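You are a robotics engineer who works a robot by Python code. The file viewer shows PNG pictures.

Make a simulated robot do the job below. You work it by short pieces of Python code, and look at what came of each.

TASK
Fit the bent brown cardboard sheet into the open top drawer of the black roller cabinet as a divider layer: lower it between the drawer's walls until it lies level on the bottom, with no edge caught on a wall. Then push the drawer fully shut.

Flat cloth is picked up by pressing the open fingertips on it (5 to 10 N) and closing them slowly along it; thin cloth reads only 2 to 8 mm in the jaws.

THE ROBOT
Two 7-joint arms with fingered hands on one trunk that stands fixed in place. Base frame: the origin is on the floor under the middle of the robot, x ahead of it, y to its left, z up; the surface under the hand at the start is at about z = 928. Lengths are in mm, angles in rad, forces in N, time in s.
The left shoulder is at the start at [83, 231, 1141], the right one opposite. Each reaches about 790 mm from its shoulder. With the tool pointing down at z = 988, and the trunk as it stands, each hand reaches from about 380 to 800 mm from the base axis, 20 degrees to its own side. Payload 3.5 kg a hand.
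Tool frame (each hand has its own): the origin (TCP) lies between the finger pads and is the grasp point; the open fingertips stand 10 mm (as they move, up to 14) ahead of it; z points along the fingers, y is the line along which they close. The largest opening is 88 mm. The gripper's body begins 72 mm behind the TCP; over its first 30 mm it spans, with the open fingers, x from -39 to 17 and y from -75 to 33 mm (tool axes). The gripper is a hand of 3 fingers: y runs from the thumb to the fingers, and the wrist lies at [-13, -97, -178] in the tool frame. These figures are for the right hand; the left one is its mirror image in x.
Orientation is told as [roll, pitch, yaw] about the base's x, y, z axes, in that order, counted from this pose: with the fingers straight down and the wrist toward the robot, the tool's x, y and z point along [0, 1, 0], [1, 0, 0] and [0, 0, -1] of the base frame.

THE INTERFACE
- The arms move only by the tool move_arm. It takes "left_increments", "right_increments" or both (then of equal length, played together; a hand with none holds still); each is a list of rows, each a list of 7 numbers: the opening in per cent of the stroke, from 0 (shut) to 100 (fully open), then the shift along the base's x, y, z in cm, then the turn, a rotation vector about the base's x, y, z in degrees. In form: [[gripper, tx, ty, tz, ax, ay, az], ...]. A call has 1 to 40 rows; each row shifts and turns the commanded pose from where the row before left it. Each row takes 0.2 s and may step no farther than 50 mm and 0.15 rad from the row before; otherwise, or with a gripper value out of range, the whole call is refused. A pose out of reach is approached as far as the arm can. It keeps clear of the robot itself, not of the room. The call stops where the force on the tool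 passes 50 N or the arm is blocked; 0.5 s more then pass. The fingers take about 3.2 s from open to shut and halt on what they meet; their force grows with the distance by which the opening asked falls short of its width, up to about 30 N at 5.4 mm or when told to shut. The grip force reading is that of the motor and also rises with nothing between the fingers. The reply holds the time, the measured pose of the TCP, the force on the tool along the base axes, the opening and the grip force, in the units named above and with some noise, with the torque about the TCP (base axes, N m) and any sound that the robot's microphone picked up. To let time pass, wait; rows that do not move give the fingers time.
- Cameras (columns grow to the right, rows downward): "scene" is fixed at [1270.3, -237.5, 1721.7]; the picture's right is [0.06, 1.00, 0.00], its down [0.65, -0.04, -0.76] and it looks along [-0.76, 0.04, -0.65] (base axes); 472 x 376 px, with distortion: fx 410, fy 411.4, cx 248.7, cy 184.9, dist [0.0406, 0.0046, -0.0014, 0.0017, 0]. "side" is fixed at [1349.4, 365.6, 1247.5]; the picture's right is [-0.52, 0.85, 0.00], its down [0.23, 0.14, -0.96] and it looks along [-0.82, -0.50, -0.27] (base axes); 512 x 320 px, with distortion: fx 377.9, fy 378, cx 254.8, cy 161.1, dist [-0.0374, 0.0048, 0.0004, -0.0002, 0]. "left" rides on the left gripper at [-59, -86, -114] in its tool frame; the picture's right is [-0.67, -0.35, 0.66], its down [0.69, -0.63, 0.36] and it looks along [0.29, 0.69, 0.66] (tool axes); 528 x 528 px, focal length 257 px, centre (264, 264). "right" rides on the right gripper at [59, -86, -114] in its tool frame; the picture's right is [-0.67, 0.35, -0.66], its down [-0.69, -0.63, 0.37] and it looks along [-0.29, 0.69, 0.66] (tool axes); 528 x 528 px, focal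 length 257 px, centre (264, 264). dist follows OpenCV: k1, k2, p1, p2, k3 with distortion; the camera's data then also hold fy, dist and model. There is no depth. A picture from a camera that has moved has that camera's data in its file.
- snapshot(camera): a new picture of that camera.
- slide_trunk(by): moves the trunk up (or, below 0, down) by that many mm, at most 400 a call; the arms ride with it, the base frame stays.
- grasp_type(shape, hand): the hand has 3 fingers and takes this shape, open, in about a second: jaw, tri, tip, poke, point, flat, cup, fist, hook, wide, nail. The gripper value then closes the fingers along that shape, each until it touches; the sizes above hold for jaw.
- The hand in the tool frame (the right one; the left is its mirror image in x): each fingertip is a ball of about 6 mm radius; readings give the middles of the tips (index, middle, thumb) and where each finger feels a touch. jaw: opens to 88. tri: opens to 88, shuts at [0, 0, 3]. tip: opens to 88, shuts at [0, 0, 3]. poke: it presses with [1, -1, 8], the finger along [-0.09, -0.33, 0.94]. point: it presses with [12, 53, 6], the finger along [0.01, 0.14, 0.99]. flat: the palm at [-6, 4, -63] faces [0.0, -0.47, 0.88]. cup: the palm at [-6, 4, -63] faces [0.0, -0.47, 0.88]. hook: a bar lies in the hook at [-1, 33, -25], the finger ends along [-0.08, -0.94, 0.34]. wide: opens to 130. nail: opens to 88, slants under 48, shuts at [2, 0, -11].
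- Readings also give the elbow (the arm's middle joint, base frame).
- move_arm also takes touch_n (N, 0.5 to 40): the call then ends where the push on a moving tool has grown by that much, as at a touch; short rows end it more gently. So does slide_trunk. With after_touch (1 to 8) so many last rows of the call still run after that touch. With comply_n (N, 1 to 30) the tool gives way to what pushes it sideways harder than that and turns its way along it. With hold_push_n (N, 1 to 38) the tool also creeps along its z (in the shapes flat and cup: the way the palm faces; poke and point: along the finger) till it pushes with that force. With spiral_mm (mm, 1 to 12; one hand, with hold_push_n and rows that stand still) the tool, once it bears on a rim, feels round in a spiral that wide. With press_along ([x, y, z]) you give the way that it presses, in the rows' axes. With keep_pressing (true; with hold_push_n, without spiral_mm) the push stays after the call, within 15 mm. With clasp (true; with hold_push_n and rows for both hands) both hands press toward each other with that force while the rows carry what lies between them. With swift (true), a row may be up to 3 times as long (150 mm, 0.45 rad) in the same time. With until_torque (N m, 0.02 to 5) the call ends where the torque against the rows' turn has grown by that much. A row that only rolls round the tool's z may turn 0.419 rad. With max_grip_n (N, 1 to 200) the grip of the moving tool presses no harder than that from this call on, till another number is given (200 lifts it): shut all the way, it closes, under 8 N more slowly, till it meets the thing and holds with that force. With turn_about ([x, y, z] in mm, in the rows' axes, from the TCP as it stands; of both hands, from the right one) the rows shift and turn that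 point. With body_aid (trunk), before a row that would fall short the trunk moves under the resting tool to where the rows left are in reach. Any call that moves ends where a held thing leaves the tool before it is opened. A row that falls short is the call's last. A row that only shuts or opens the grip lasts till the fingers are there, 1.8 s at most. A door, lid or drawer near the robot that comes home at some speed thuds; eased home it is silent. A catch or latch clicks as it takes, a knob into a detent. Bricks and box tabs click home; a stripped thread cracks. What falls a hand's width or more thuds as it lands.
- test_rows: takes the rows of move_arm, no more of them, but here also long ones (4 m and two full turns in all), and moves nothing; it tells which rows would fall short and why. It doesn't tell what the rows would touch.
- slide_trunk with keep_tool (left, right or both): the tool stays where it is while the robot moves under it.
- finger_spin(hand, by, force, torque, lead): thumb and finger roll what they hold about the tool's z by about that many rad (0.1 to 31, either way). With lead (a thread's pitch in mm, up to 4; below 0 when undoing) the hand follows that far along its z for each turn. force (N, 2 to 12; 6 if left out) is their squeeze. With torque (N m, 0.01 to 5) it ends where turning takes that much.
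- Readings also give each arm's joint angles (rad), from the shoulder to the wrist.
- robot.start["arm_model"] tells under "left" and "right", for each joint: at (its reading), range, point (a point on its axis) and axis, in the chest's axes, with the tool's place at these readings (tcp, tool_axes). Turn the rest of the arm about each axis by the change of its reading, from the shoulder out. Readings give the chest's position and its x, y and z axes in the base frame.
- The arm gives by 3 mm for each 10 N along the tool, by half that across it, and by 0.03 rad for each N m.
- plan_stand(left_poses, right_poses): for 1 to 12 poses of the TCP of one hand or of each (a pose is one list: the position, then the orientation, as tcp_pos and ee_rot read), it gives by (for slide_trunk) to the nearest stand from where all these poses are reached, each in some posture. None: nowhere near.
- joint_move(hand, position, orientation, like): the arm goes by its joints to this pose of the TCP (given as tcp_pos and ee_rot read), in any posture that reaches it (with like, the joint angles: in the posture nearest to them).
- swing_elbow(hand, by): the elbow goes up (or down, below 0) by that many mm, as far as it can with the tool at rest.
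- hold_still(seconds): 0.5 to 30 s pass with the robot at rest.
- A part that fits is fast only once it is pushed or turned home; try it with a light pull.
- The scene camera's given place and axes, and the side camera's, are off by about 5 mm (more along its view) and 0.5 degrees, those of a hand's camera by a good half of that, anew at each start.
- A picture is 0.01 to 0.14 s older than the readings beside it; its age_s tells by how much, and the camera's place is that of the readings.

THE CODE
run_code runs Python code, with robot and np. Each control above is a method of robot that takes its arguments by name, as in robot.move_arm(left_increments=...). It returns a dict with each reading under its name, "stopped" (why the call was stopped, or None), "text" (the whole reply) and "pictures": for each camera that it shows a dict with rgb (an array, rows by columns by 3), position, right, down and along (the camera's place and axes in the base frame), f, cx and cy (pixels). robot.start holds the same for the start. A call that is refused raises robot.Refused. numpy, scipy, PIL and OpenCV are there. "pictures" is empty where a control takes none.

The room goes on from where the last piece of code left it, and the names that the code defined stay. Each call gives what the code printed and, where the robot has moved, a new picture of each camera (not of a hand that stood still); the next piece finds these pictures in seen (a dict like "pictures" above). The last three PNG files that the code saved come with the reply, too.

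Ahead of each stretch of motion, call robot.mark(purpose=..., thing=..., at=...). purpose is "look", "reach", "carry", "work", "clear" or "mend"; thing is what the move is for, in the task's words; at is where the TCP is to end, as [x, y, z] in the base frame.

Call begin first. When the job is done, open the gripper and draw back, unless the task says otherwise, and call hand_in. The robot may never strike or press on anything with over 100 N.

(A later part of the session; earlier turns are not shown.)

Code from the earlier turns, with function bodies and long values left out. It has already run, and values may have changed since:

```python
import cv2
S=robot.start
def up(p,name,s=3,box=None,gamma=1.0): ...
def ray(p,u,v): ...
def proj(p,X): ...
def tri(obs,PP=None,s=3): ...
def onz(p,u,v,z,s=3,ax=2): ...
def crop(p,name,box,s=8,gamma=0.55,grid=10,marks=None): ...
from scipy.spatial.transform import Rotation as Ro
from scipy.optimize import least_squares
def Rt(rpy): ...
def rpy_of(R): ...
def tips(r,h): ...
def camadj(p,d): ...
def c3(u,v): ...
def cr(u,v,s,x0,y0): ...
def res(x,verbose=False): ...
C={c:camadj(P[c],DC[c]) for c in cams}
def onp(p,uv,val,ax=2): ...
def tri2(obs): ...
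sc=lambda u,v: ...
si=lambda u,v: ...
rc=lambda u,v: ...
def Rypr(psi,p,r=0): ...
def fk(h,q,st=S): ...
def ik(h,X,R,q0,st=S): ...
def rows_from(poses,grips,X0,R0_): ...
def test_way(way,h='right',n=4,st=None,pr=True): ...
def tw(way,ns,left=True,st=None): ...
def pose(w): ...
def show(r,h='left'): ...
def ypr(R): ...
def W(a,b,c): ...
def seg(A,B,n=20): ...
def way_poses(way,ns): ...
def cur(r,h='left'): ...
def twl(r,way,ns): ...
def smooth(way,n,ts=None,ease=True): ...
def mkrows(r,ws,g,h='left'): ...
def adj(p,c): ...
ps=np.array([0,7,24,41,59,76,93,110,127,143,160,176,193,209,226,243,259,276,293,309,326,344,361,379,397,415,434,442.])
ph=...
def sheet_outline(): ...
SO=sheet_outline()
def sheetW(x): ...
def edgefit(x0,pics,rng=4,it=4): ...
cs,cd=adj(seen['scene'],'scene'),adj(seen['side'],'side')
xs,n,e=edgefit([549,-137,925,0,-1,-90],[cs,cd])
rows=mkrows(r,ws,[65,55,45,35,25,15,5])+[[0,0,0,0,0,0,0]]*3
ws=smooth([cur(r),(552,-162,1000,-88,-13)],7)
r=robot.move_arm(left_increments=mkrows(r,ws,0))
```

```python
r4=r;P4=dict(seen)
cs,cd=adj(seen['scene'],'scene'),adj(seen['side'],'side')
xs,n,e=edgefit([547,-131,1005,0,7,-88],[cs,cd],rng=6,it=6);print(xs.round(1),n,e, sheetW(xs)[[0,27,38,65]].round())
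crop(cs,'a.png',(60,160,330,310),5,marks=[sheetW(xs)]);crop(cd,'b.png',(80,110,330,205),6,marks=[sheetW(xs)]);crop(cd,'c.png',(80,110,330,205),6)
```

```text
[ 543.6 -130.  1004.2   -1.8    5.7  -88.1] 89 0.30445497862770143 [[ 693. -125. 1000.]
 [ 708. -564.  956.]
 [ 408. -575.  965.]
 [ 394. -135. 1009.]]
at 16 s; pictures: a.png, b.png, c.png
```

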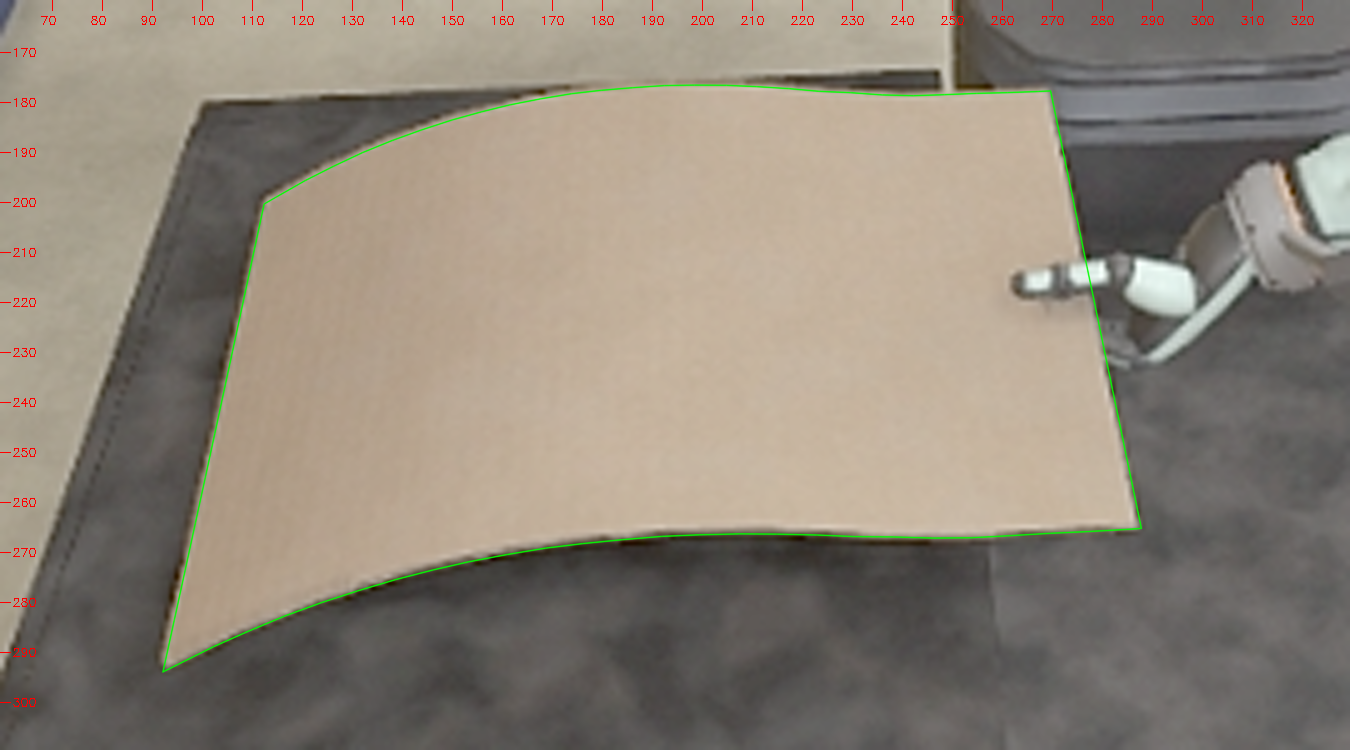

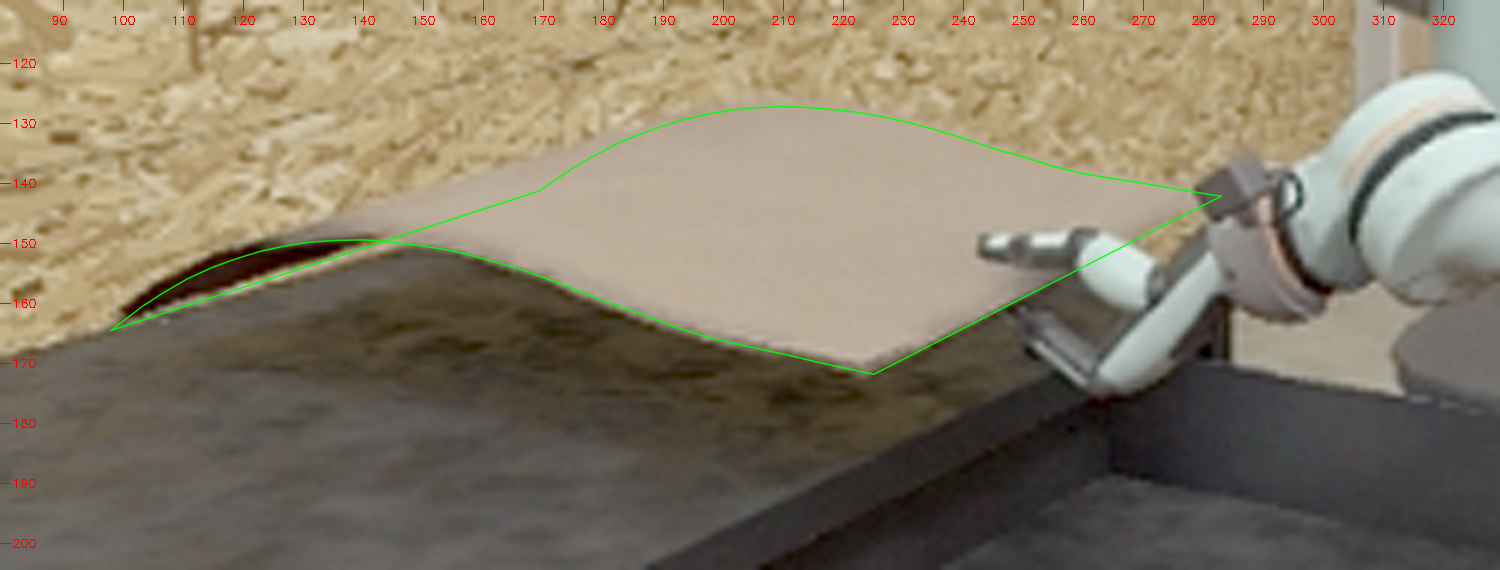

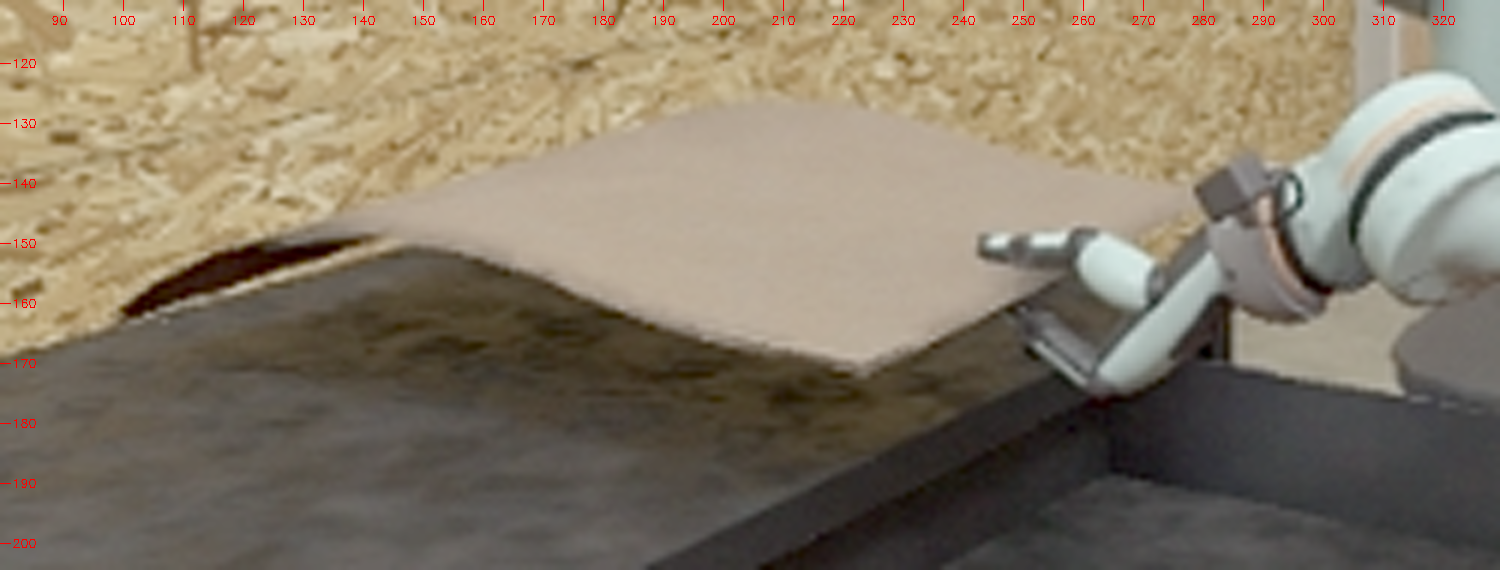

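```python
ws=smooth([cur(r),(555,-75,1015,-45,-14),(495,-8,990,-0.2,-14)],24)
rows=mkrows(r,ws,0)
t=robot.test_rows(left_increments=rows);print(t['text'])
if 'every row' in t['text']:
    r=robot.move_arm(left_increments=rows);show(r);print(tips(r,'left').round(1),r.get('left_touch'))
```

```text
every row is in reach
left fingertips at the last pose, as now bent (base frame): [[498.0, -3.0, 991.0], [498.0, -17.0, 991.0], [494.0, -8.0, 1001.0]]
t 21.5 stopped None
  tcp_pos [495.3, -8.7, 991.2]
  ft_force [0.4, 0.1, -0.7]
  torque [0.0, 0.17, 0.02]
  width 0.0
  gripper_force 29.8
  fingertips [[-4.9, -0.1, 3.6], [8.6, 0.5, 3.1], [-1.3, -10.5, 1.7]]
  joint angles [2.386, 0.227, -2.15, 2.091, 1.295, -1.674, 0.037]
  elbow [325.1, 126.7, 1288.9]
  ypr [ -0.2 -14.1   0.1] chest [25.2, -2.1, 1122.6]
[[ 498.8   -3.8  992.2]
 [ 498.4  -17.3  991.5]
 [ 494.4   -7.4 1001.8]] [[-5.0, -1.2, 2.3], [9.1, -2.4, 2.9], [-0.8, -6.4, 1.4]]
at 21 s; pictures: scene, left, side
```

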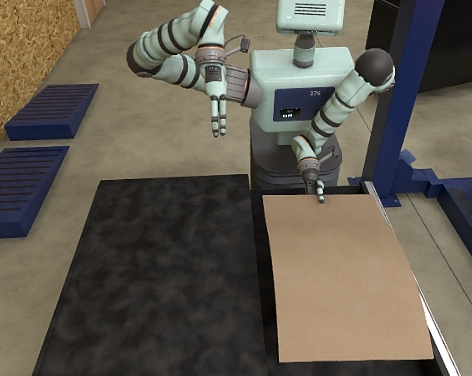

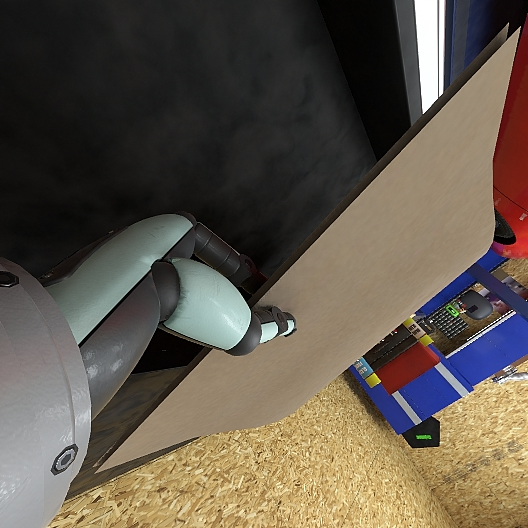

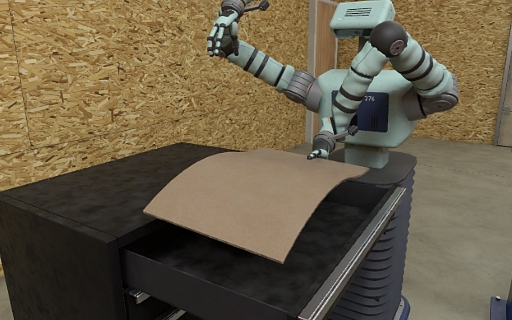

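```python
r5=r;P5=dict(seen)
cs,cd=adj(seen['scene'],'scene'),adj(seen['side'],'side')
xs,n,e=edgefit([462,-14,996,-2,6,0],[cs,cd],rng=6,it=6);print(xs.round(1),n,e, sheetW(xs)[[0,27,38,65]].round())
crop(cs,'a.png',(240,170,472,376),5,marks=[sheetW(xs)]);crop(cd,'b.png',(110,120,420,320),5,marks=[sheetW(xs)])
```

```text
[458.9 -12.5 995.8  -3.1   4.4  -0.7] 103 0.1565450688219398 [[ 460.  137.  988.]
 [ 901.  132.  954.]
 [ 898. -168.  970.]
 [ 458. -162. 1004.]]
at 21 s; pictures: a.png, b.png
```

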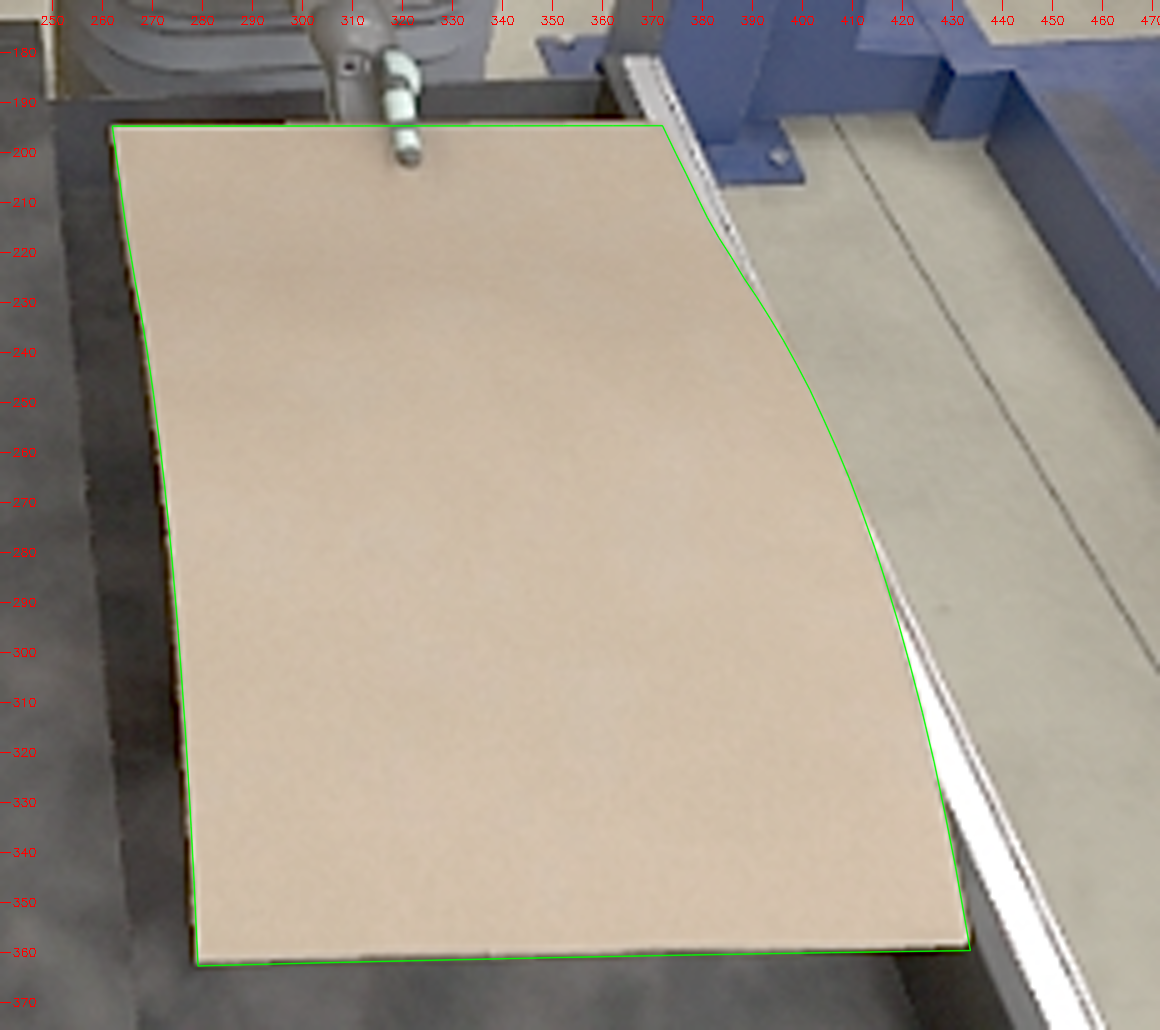

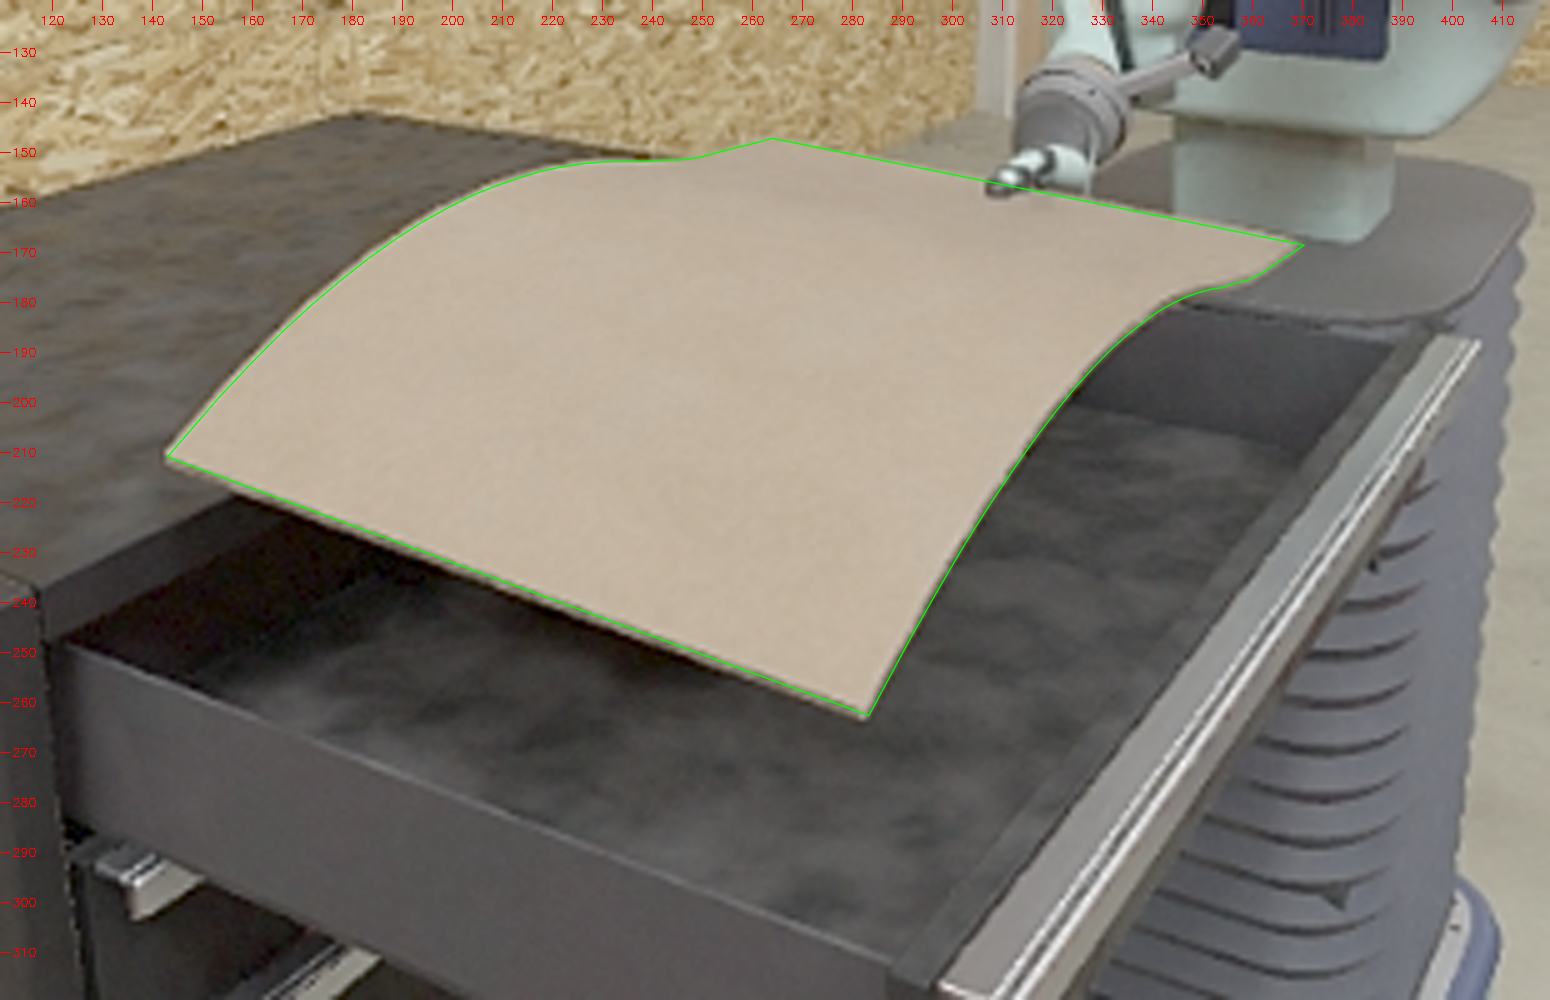

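```python
def cur6(r,h='left'): return tuple(r[h+'_tcp_pos'])+tuple(ypr(Rt(r[h+'_ee_rot'])))
ws=smooth([cur6(r),(495,-8.5,925,0.2,-13,2.5),(495,-9,885,0.2,-8,2.5),(495,-10,860,0.2,10,1.5)],16,ts=[0,0.38,0.66,1])
rows=mkrows(r,ws,0)
t=robot.test_rows(left_increments=rows);print(t['text'])
if 'every row' in t['text']:
    r=robot.move_arm(left_increments=rows);show(r);print(tips(r,'left').round(1),r.get('left_touch'),[l for l in r['text'].split('\n') if 'sound' in l or 'heard' in l])
```

```text
every row is in reach
left fingertips at the last pose, as now bent (base frame): [[497.0, -5.0, 859.0], [497.0, -19.0, 859.0], [498.0, -9.0, 869.0]]
t 25.3 stopped None
  tcp_pos [494.5, -10.1, 860.5]
  ft_force [-1.4, 0.2, 0.3]
  torque [0.01, -0.09, -0.03]
  width 0.0
  gripper_force 29.7
  fingertips [[-4.6, 0.4, 3.1], [8.6, 0.7, 4.1], [-0.4, -8.8, 1.3]]
  joint angles [1.897, 0.346, -1.936, 1.904, 1.25, -1.571, -0.424]
  elbow [383.3, 193.2, 1167.1]
  ypr [0.2 9.9 1.6] chest [25.3, -1.7, 1122.5]
[[497.5  -5.5 859.7]
 [498.4 -18.7 858.9]
 [497.3  -9.9 869. ]] [[-4.9, -1.3, 2.1], [9.1, -2.4, 2.7], [-0.8, -5.7, 2.8]] []
at 25 s; pictures: scene, left, side
```

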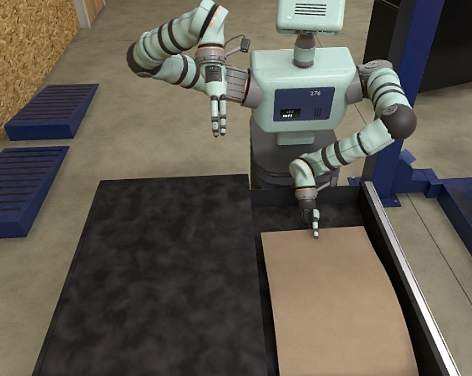

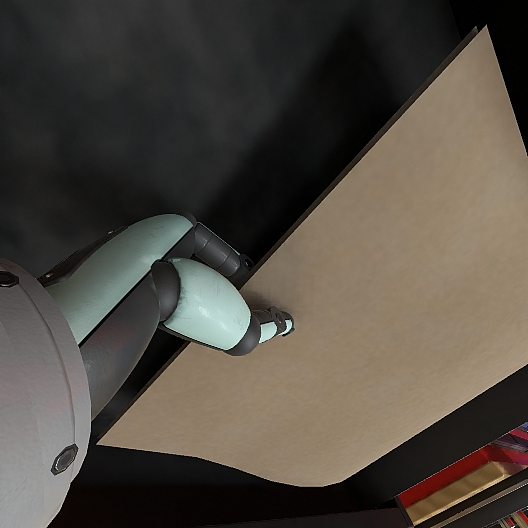

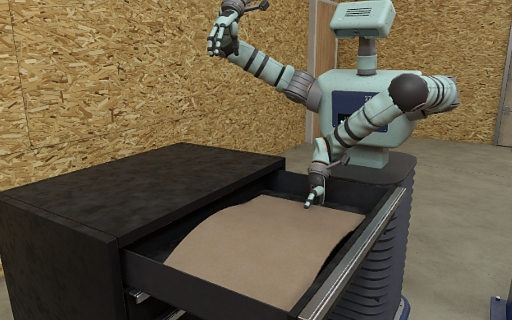

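```python
r6=r;P6=dict(seen)
cs,cd=adj(seen['scene'],'scene'),adj(seen['side'],'side')
xs,n,e=edgefit([459,-14,862,0,5,0],[cs,cd],rng=3,it=5);print(xs.round(1),n,e, sheetW(xs)[[0,27,38,65]].round())
def fing(g):
    t=g/100;out={}
    for n,(b,L,a0,a1) in dict(m=((25.8,-69.5),(43,27,14.7),(9,-29,-62),(40,6,-25)),i=((23.7,-69.2),(39.6,21.8,14.2),(-4,-21,-30),(23.7,15,11)),t=((-26.8,-80.5),(39.4,28,17.3),(17,10,10),(-11.7,-19,-19))).items():
        a=np.radians(np.array(a0)*(1-t)+np.array(a1)*t); out[n]=np.array(b)+np.r_[[[0,0]],np.cumsum(np.c_[np.sin(a),np.cos(a)]*np.array(L)[:,None],0)]
    return out
way=[cur6(r),(497,-10,860,0.2,24,1),(496,-10,853,0.2,43,0),(480,-10,848,0.2,53,0),(460,-10,848,0.2,56,0)]
ws=smooth(way,18,ts=[0,0.25,0.5,0.75,1],ease=False)
gs=np.minimum(55,14+5.2*np.arange(18))
for w,g in zip(ws,gs):
    F=fing(g);p=np.radians(w[4]);M=np.array([[-np.sin(p),-np.cos(p)],[np.cos(p),-np.sin(p)]])
    Wd={k:v@M+w[[0,2]] for k,v in F.items()}
    low=(Wd['m'][:,1]-[10,8,6.5,6]).min()
    print(w.round(1),round(g),'low',low.round(1),'itip',Wd['i'][-1].round(),'thumb',Wd['t'][-1].round(),'edge z',np.interp(461,Wd['i'][:,0]+4,Wd['i'][:,1]+5).round())
rows=mkrows(r,ws,gs);print(robot.test_rows(left_increments=rows)['text'])
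```

```text
[460.9 -13.7 863.9  -0.3   5.1   0.9] 111 0.19609933925893186 [[ 459.  136.  863.]
 [ 899.  143.  824.]
 [ 903. -157.  825.]
 [ 463. -164.  865.]]
[495.4 -10.1 860.5   0.2  12.6   1.5] 14 low 823.7 itip [497. 848.] thumb [501. 873.] edge z 850.0
[496.1 -10.  860.4   0.2  15.6   1.4] 19 low 824.4 itip [497. 846.] thumb [503. 874.] edge z 851.0
[496.7 -10.  860.3   0.2  18.8   1.2] 24 low 825.4 itip [496. 843.] thumb [506. 876.] edge z 852.0
[497.  -10.  860.1   0.2  22.2   1.1] 30 low 826.4 itip [495. 841.] thumb [508. 877.] edge z 853.0
[497.  -10.  859.7   0.2  25.9   0.9] 35 low 825.4 itip [493. 839.] thumb [510. 878.] edge z 854.0
[496.9 -10.  858.5   0.2  30.4   0.6] 40 low 823.9 itip [490. 836.] thumb [513. 877.] edge z 854.0
[496.7 -10.  856.6   0.2  35.1   0.3] 45 low 822.4 itip [487. 833.] thumb [515. 876.] edge z 854.0
[496.4 -10.  854.6   0.2  39.5   0.1] 50 low 821.0 itip [483. 830.] thumb [518. 874.] edge z 853.0
[496.  -10.  853.    0.2  43.    0. ] 55 low 820.1 itip [480. 828.] thumb [520. 873.] edge z 852.0
[494.4 -10.  851.6   0.2  45.8   0. ] 55 low 819.6 itip [477. 827.] thumb [519. 870.] edge z 850.0
[491.  -10.  850.1   0.2  48.5   0. ] 55 low 819.0 itip [473. 827.] thumb [517. 867.] edge z 847.0
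[486.6 -10.  848.9   0.2  50.7   0. ] 55 low 818.4 itip [468. 826.] thumb [513. 865.] edge z 841.0
[482.1 -10.  848.1   0.2  52.4   0. ] 55 low 818.3 itip [462. 826.] thumb [509. 864.] edge z 836.0
[478.  -10.  848.    0.2  53.5   0. ] 55 low 818.5 itip [458. 826.] thumb [505. 863.] edge z 832.0
[473.8 -10.  848.    0.2  54.5   0. ] 55 low 818.9 itip [453. 827.] thumb [501. 863.] edge z 832.0
[469.4 -10.  848.    0.2  55.3   0. ] 55 low 819.2 itip [449. 827.] thumb [497. 862.] edge z 832.0
[464.8 -10.  848.    0.2  55.8   0. ] 55 low 819.4 itip [444. 827.] thumb [492. 862.] edge z 832.0
[460.  -10.  848.    0.2  56.    0. ] 55 low 819.5 itip [439. 827.] thumb [488. 862.] edge z 832.0
every row is in reach
left fingertips at the last pose, as now bent (base frame): [[461.0, -5.0, 844.0], [461.0, -19.0, 843.0], [468.0, -10.0, 850.0]]
at 25 s; pictures: scene, side
```

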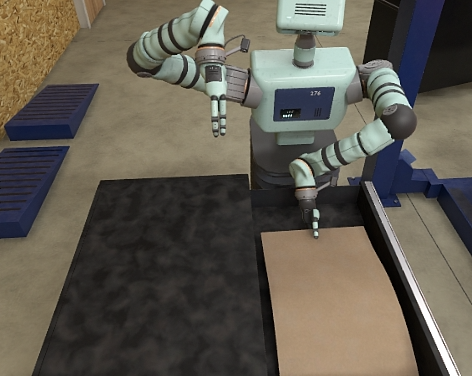

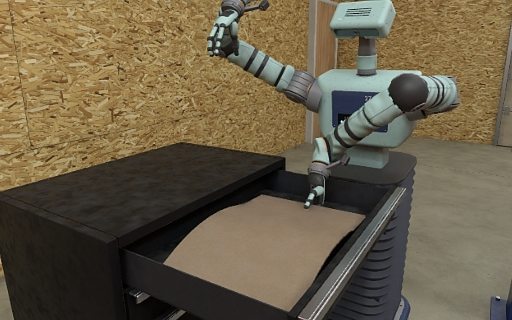

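```python
robot.mark(purpose='clear',thing='bent brown cardboard sheet',at=[458,-10,854])
way=[cur6(r),(497,-10,862,0.2,24,1),(496,-10,857,0.2,43,0),(480,-10,853.5,0.2,53,0),(458,-10,854,0.2,56,0)]
ws=smooth(way,18,ts=[0,0.25,0.5,0.75,1],ease=False)
r=robot.move_arm(left_increments=mkrows(r,ws,gs));show(r);print(tips(r,'left').round(1),r.get('left_touch'));print(r['text'][-400:])
```

```text
t 29.5 stopped None
  tcp_pos [459.4, -7.4, 853.0]
  ft_force [0.4, 0.8, 0.2]
  torque [0.0, 0.02, 0.01]
  width 48.2
  gripper_force 0.0
  fingertips [[-5.0, 30.0, 3.3], [9.2, 30.1, 2.7], [0.1, -30.4, 2.8]]
  joint angles [1.819, 0.497, -1.677, 1.646, 2.129, -1.403, -1.278]
  elbow [386.3, 240.1, 1163.0]
  ypr [ 0.3 56.3  0.2] chest [25.6, -1.7, 1122.5]
[[436.3  -2.4 833.6]
 [435.9 -16.6 834. ]
 [486.2  -7.5 867.5]] None
[[4.4, 48.1, 2.0], [-9.4, 50.1, 3.5], [0.1, -49.7, 0.9]]
right_joint angles: [2.217, 1.445, -1.251, 1.709, -2.105, 1.972, -3.004]
right_elbow: [224.2, -451.8, 1290.1]
left joints allow a turn about the tool's z of: [3.316, -3.665]
trunk travel left (down, up): [-200.0, 254.0]
chest position: [25.6, -1.7, 1122.5]
chest axes: [[0.9848, 0.0002, -0.1739], [0.0, 1.0, 0.0012], [0.1739, -0.0012, 0.9848]]
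at 30 s; pictures: scene, left, side
```

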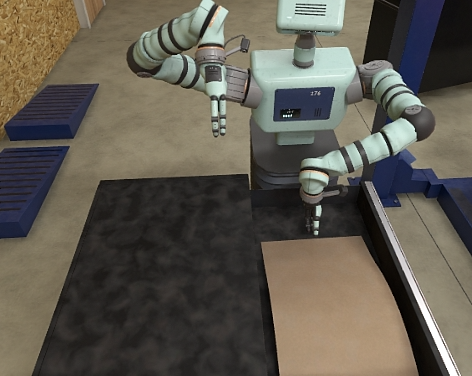

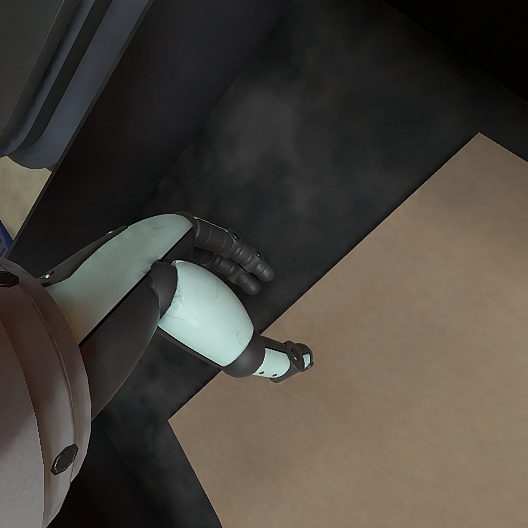

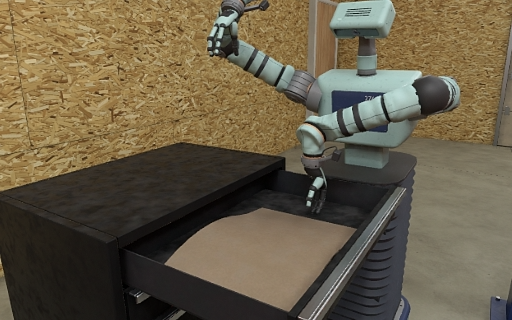

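```python
r7=r;P7=dict(seen)
cs,cd=adj(seen['scene'],'scene'),adj(seen['side'],'side')
xs,n,e=edgefit([459,-14,824,0,0,0.5],[cs,cd],rng=3,it=5);print(xs.round(1),n,e, sheetW(xs)[[0,27,38,65]].round(),sheetW(xs)[:,2].max())
crop(cd,'a.png',(280,170,420,320),8,marks=[seg(W('hx0','hy','hz'),W('hx1','hy','hz')),seg(W('hx0','hy',880),W('hx1','hy',880))])
crop(cd,'b.png',(100,225,200,320),12,marks=[seg(W('hx1','cyf',900),W('hx1','cyf',700)),seg(W('hx1',-165,830),W('hx1',-165,700))])
ns=[4,9,4,20];print(np.cumsum(ns))
for X in (580,):
  for psi in (-45,-60,-75,-90):
    for p in (25,45,60):
        print(X,psi,p,[s[:130] for s in twl(r,[(465,10,945,-5,56),(X,235,950,psi,p),(X,225,888,psi,p),(X,-170,888,psi,p)],ns)])
```

```text
[461.6 -13.6 823.7   0.1  -0.2   0.9] 106 0.108869225884409 [[ 459.  136.  824.]
 [ 901.  143.  825.]
 [ 906. -157.  825.]
 [ 464. -164.  823.]] 872.2312719736524
[ 4 13 17 37]
580 -45 25 ['every row is in reach']
580 -45 45 ['every row is in reach']
580 -45 60 ["left hand would fall short: row 34, 35, 36, 37 (row 34: the arm would meet the robot's body; short by 12.0 mm and 0.0 rad; no clea"]
580 -60 25 ['every row is in reach']
580 -60 45 ['every row is in reach']
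580 -60 60 ['left hand would fall short: row 34, 35, 36, 37 (row 34: the arm is stretched; short by 7.0 mm and 0.0 rad; no clear posture reache']
580 -75 25 ['left hand would fall short: row 25, 27 (row 25: joint 7 at its end (1 is at the shoulder); short by 21.0 mm and 0.0 rad; another p']
580 -75 45 ['left hand would fall short: row 37 (row 37: joint 7 at its end (1 is at the shoulder); short by 4.0 mm and 0.0 rad; the last pose ']
580 -75 60 ["left hand would fall short: row 34, 35, 36, 37 (row 34: the arm would meet the robot's body; short by 4.0 mm and 0.0 rad; no clear"]
580 -90 25 ['left hand would fall short: row 13, 14, 15, 16, 17, 18, 19, 20, 21, 22, 23, 24, 25, 26, 27, 28, 29, 30, 31, 32, 33, 34, 35, 36, 37']
580 -90 45 ['left hand would fall short: row 17, 30, 31, 32, 33, 34, 35, 36, 37 (row 17: joint 6, 7 at its end (1 is at the shoulder); short by']
580 -90 60 ['left hand would fall short: row 32, 33, 34, 35, 36, 37 (row 32: joint 7 at its end (1 is at the shoulder); short by 4.0 mm and 0.0']
at 30 s; pictures: scene, side, a.png, b.png
```

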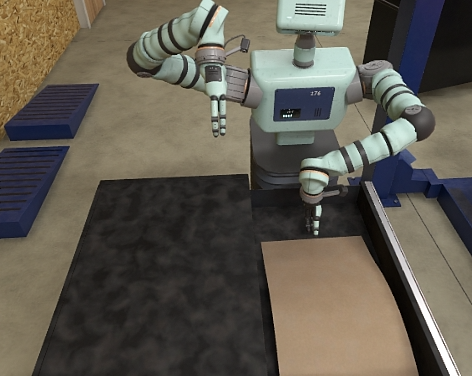

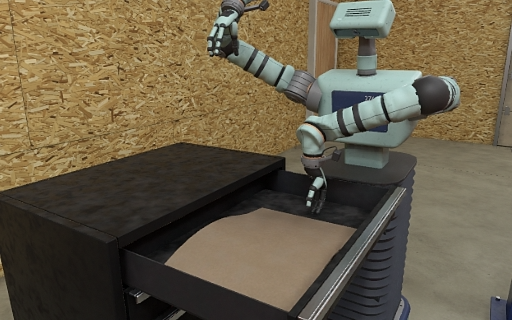

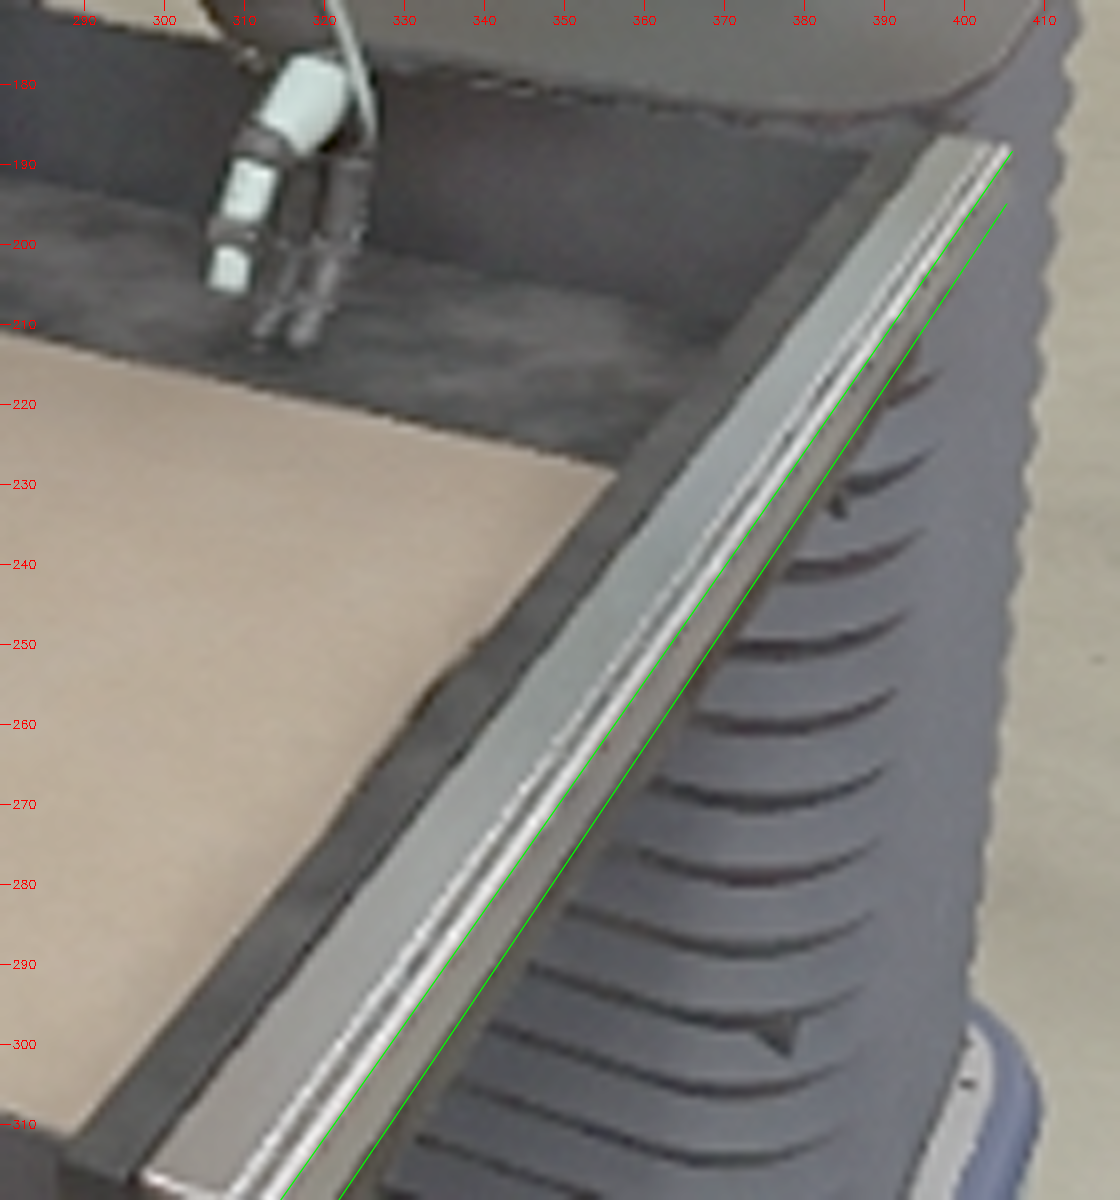

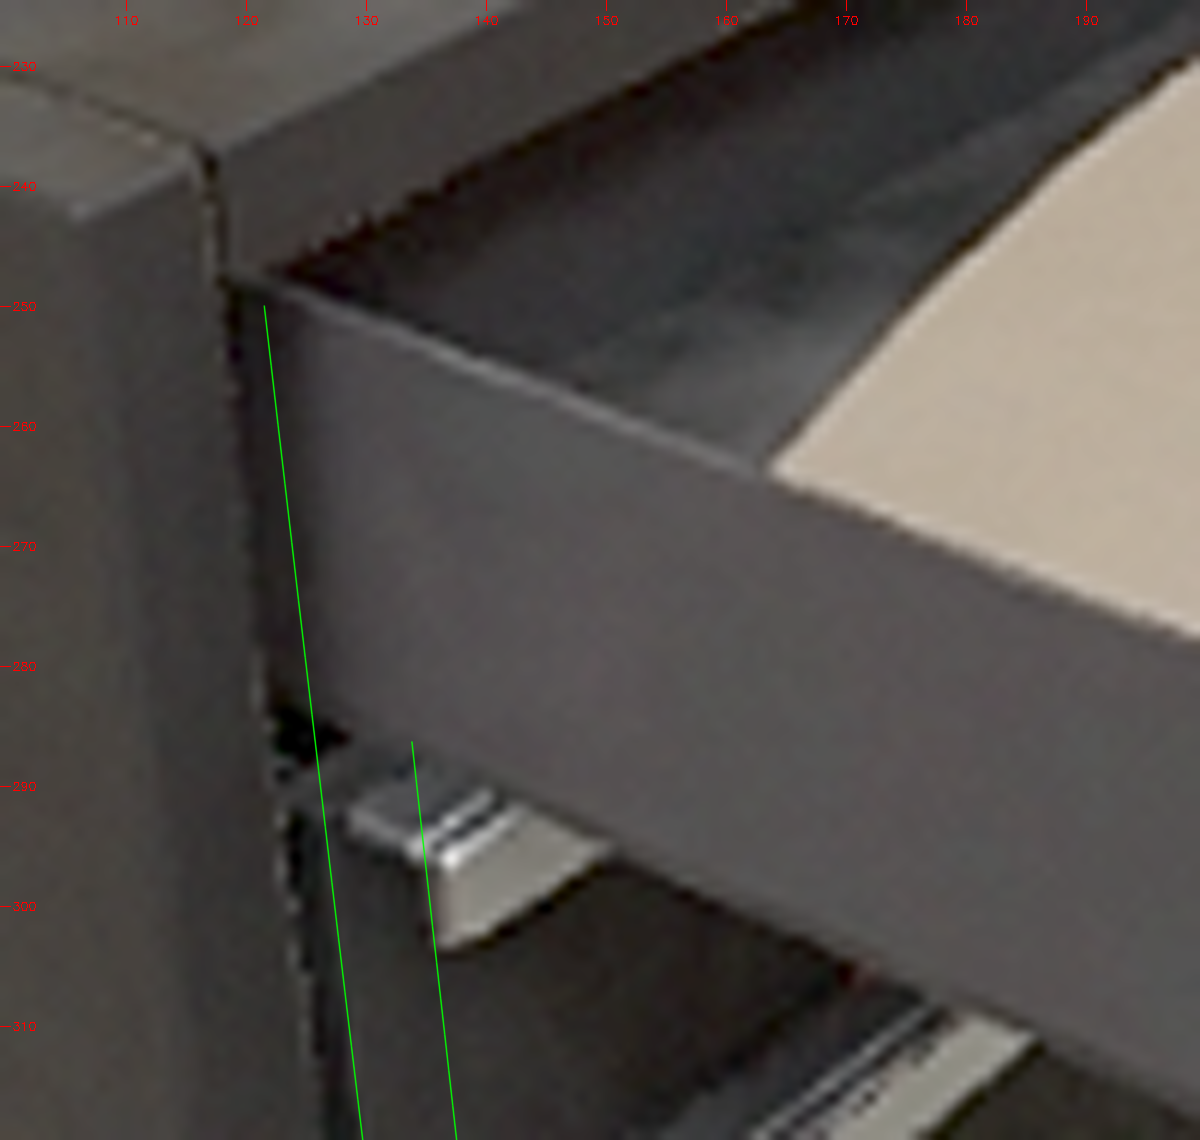

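```python
robot.mark(purpose='reach',thing='open top drawer',at=[580,220,890])
ws=smooth([cur6(r),(466,5,935,-6,53,0),(520,125,968,-34,38,0),(574,226,945,-57,27,0),(580,222,890,-60,25,0)],22)
rows=mkrows(r,ws,[55,55,55,50,44,38,32,26,20,14]+[0]*12)
t=robot.test_rows(left_increments=rows+[[0,0,-2.2,0,0,0,0]]*18);print(t['text'])
if 'every row' in t['text']:
    r=robot.move_arm(left_increments=rows);show(r);print(tips(r,'left').round(1),r.get('left_touch'))
```

```text
every row is in reach
left fingertips at the last pose, as now bent (base frame): [[578.0, -165.0, 861.0], [566.0, -172.0, 861.0], [586.0, -190.0, 917.0]]
t 35.1 stopped None
  tcp_pos [577.7, 221.3, 888.4]
  ft_force [1.0, -0.2, -0.2]
  torque [0.01, -0.01, 0.01]
  width 0.0
  gripper_force 2.7
  fingertips [[-6.1, 2.8, 4.2], [8.9, 3.0, 3.3], [0.9, -4.0, 2.0]]
  joint angles [0.723, 0.613, -0.049, 1.653, 1.766, -2.143, -3.002]
  elbow [255.2, 383.6, 925.3]
  ypr [-60.   24.8  -0.2] chest [24.2, -0.8, 1121.7]
[[584.3 222.1 884.1]
 [570.9 215.3 884.3]
 [578.7 217.8 891.2]] None
at 35 s; pictures: scene, left, side
```

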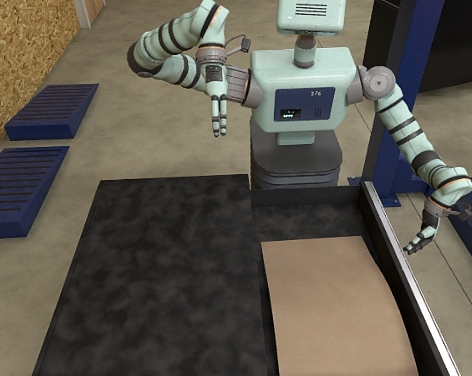

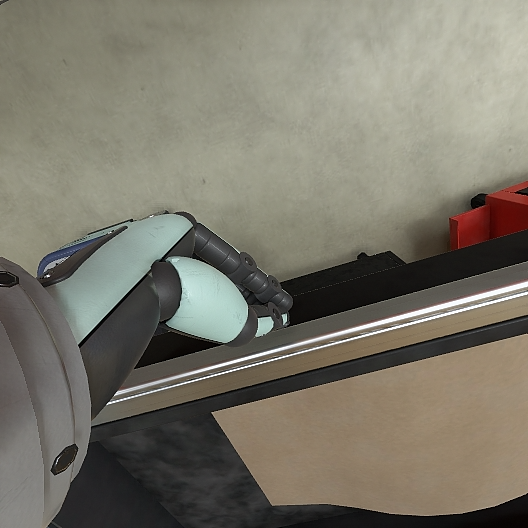

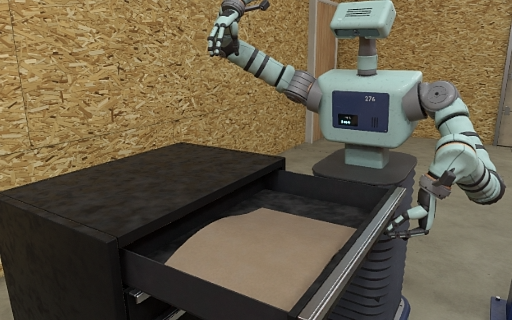

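```python
r8=r;P8=dict(seen)
T=tips(r,'left')
crop(seen['left'],'a.png',(190,250,370,400),7,gamma=0.7,marks=[seg(W(480,'hy','hz'),W(680,'hy','hz')),seg(W(480,'hy',880),W(680,'hy',880))]+[t[None] for t in T])
```

```text
at 35 s; pictures: a.png
```

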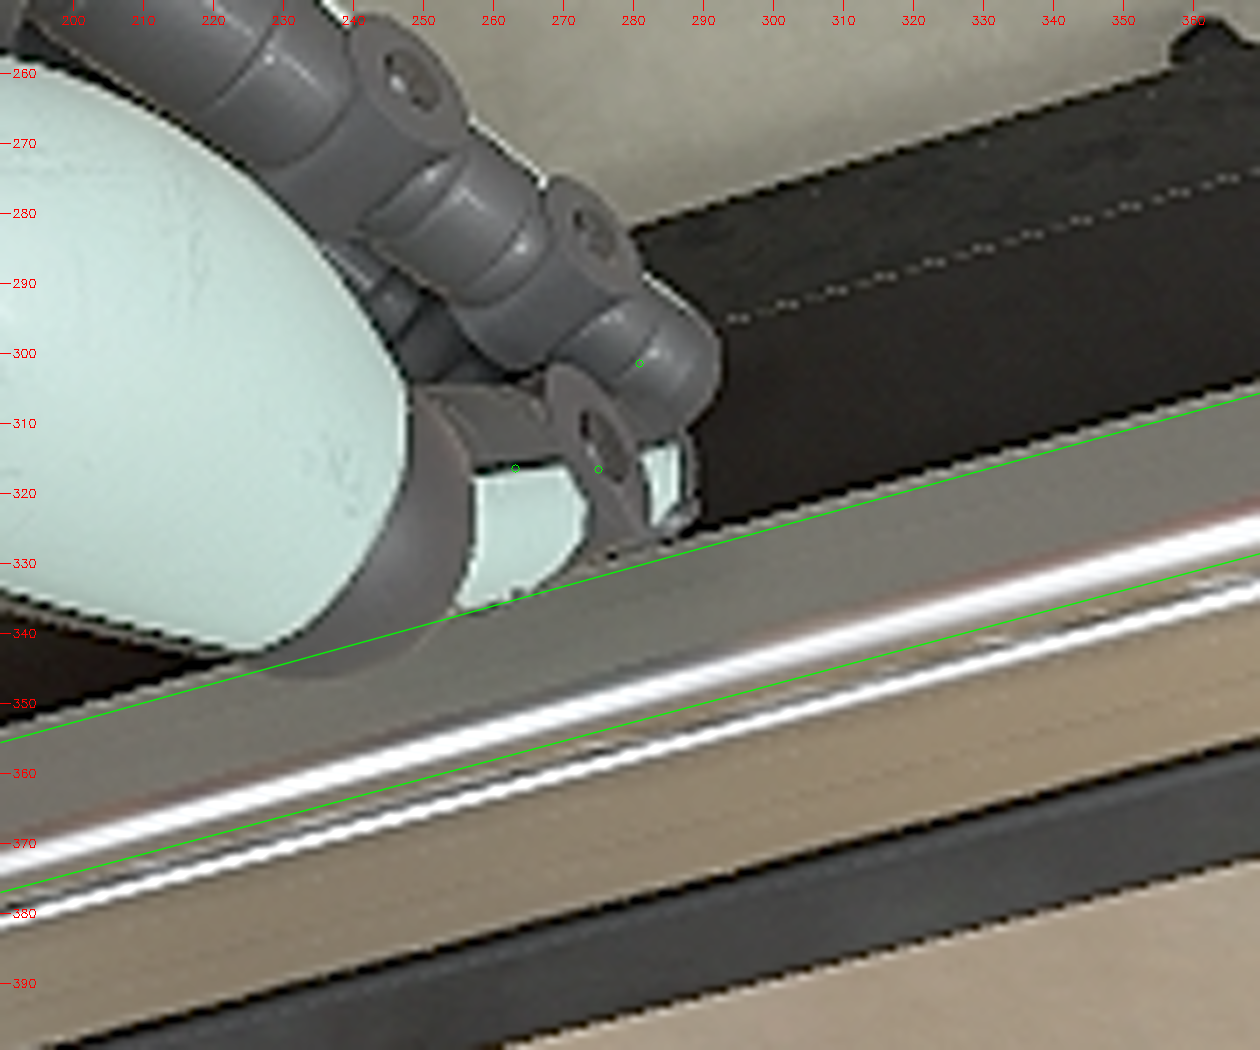

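```python
robot.mark(purpose='work',thing='open top drawer',at=[579,-151,890])
st=[4,5,5,7,10,14,18]+[20]*11+[18,15,12,8,6];print(sum(st))
rows=[[0,-0.0003*s,-s/10,0,0,0,0] for s in st]
t=robot.test_rows(left_increments=rows+[[0,0,-0.6,0,0,0,0]]*8);print(t['text'])
if 'every row' in t['text']:
    r=robot.move_arm(left_increments=rows);show(r);print(tips(r,'left').round(1),r.get('left_touch'));print([k for k in r if k not in S])
```

```text
342
every row is in reach
left fingertips at the last pose, as now bent (base frame): [[584.0, -169.0, 885.0], [570.0, -176.0, 886.0], [578.0, -174.0, 893.0]]
t 40.1 stopped None
  tcp_pos [578.1, -122.7, 890.9]
  ft_force [-0.6, 1.8, 0.1]
  torque [-0.01, 0.03, 0.0]
  width 0.0
  gripper_force 3.1
  fingertips [[-6.1, 2.8, 4.2], [8.9, 2.9, 4.1], [0.5, -3.5, 1.7]]
  joint angles [1.25, 0.209, -0.792, 1.316, 1.4, -1.625, -2.616]
  elbow [352.2, 213.0, 994.3]
  ypr [-60.   25.   -0.1] chest [26.1, -0.3, 1122.9]
[[ 584.7 -121.9  886.6]
 [ 571.6 -129.3  886.6]
 [ 579.2 -125.6  893.4]] [None, [8.5, 1.2, 7.6], None]
['left_touch', "left joints allow a turn about the tool's z of"]
at 40 s; pictures: scene, left, side
```

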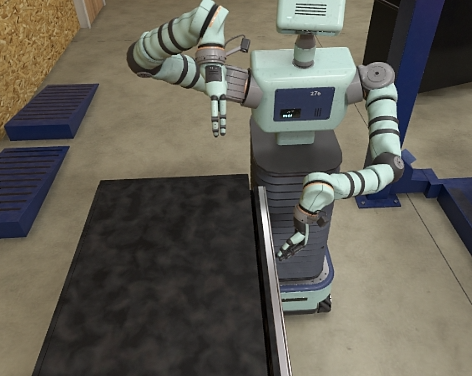

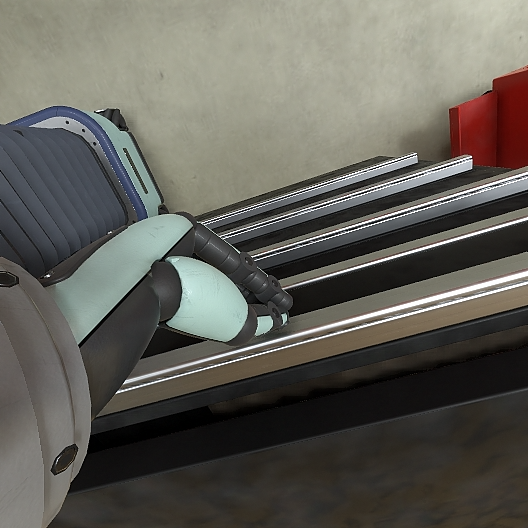

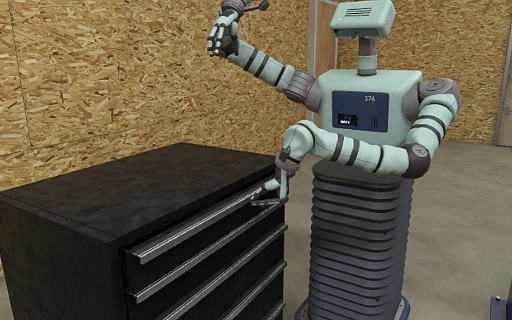

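```python
r=robot.move_arm(left_increments=[[0,0,-0.45,-0.02,0,0,0]]*5+[[0,0,-0.25,0,0,0,0]]*10,touch_n=14);show(r);print(tips(r,'left').round(1),r.get('left_touch'));print({k:r[k] for k in r if k not in S})
```

```text
t 42.5 stopped stopped in row 10 (left hand): the force on the tool changed by as much as was asked; the commanded pose now lies on the row's line, as far along as the tool got
  tcp_pos [578.2, -146.2, 889.5]
  ft_force [0.0, 7.2, 0.5]
  torque [0.06, 0.02, -0.02]
  width 0.0
  gripper_force 3.1
  fingertips [[-6.1, 2.8, 4.2], [9.1, 3.1, 3.8], [0.5, -3.5, 1.7]]
  joint angles [1.326, 0.173, -0.867, 1.223, 1.412, -1.55, -2.618]
  elbow [357.4, 192.7, 1013.1]
  ypr [-59.9  25.1   0.1] chest [25.0, 0.0, 1121.4]
[[ 584.8 -145.4  885.2]
 [ 571.4 -152.6  885.1]
 [ 579.3 -149.1  891.9]] [None, [11.4, 1.4, 8.0], None]
{'left_touch': [None, [11.4, 1.4, 8.0], None], "left joints allow a turn about the tool's z of": [4.363, -5.76], 'heard': 'click', 'stopped in row 10 (left hand)': "the force on the tool changed by as much as was asked; the commanded pose now lies on the row's line, as far along as the tool got"}
at 43 s; pictures: scene, left, side
```

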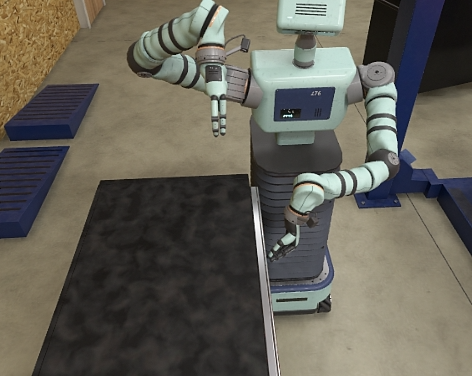

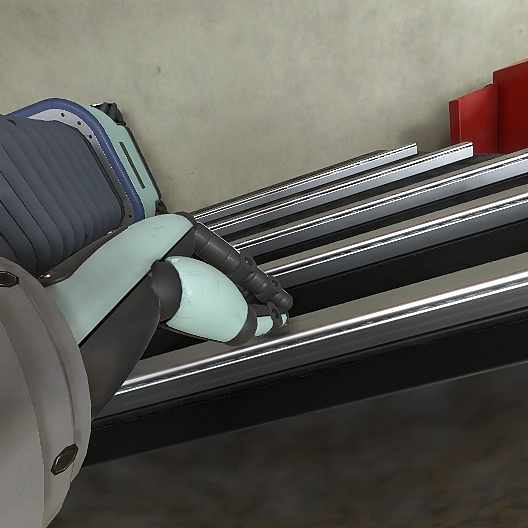

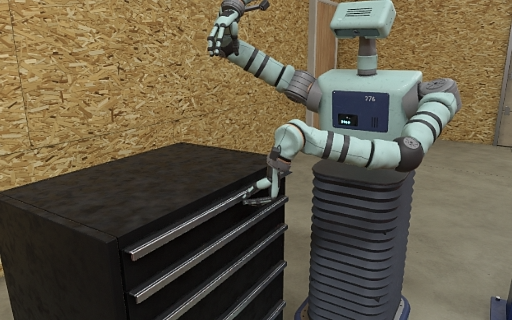

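```python
r9=r;P9=dict(seen)
cs,cd=adj(seen['scene'],'scene'),adj(seen['side'],'side')
crop(cd,'a.png',(100,225,180,320),12,marks=[seg(W('hx1',-158,910),W('hx1',-158,700))])
crop(cd,'b.png',(250,150,320,280),9,marks=[seg(W('hx0',-158,910),W('hx0',-158,500))])
crop(cd,'c.png',(100,225,180,320),12)
```

```text
at 43 s; pictures: a.png, b.png, c.png
```

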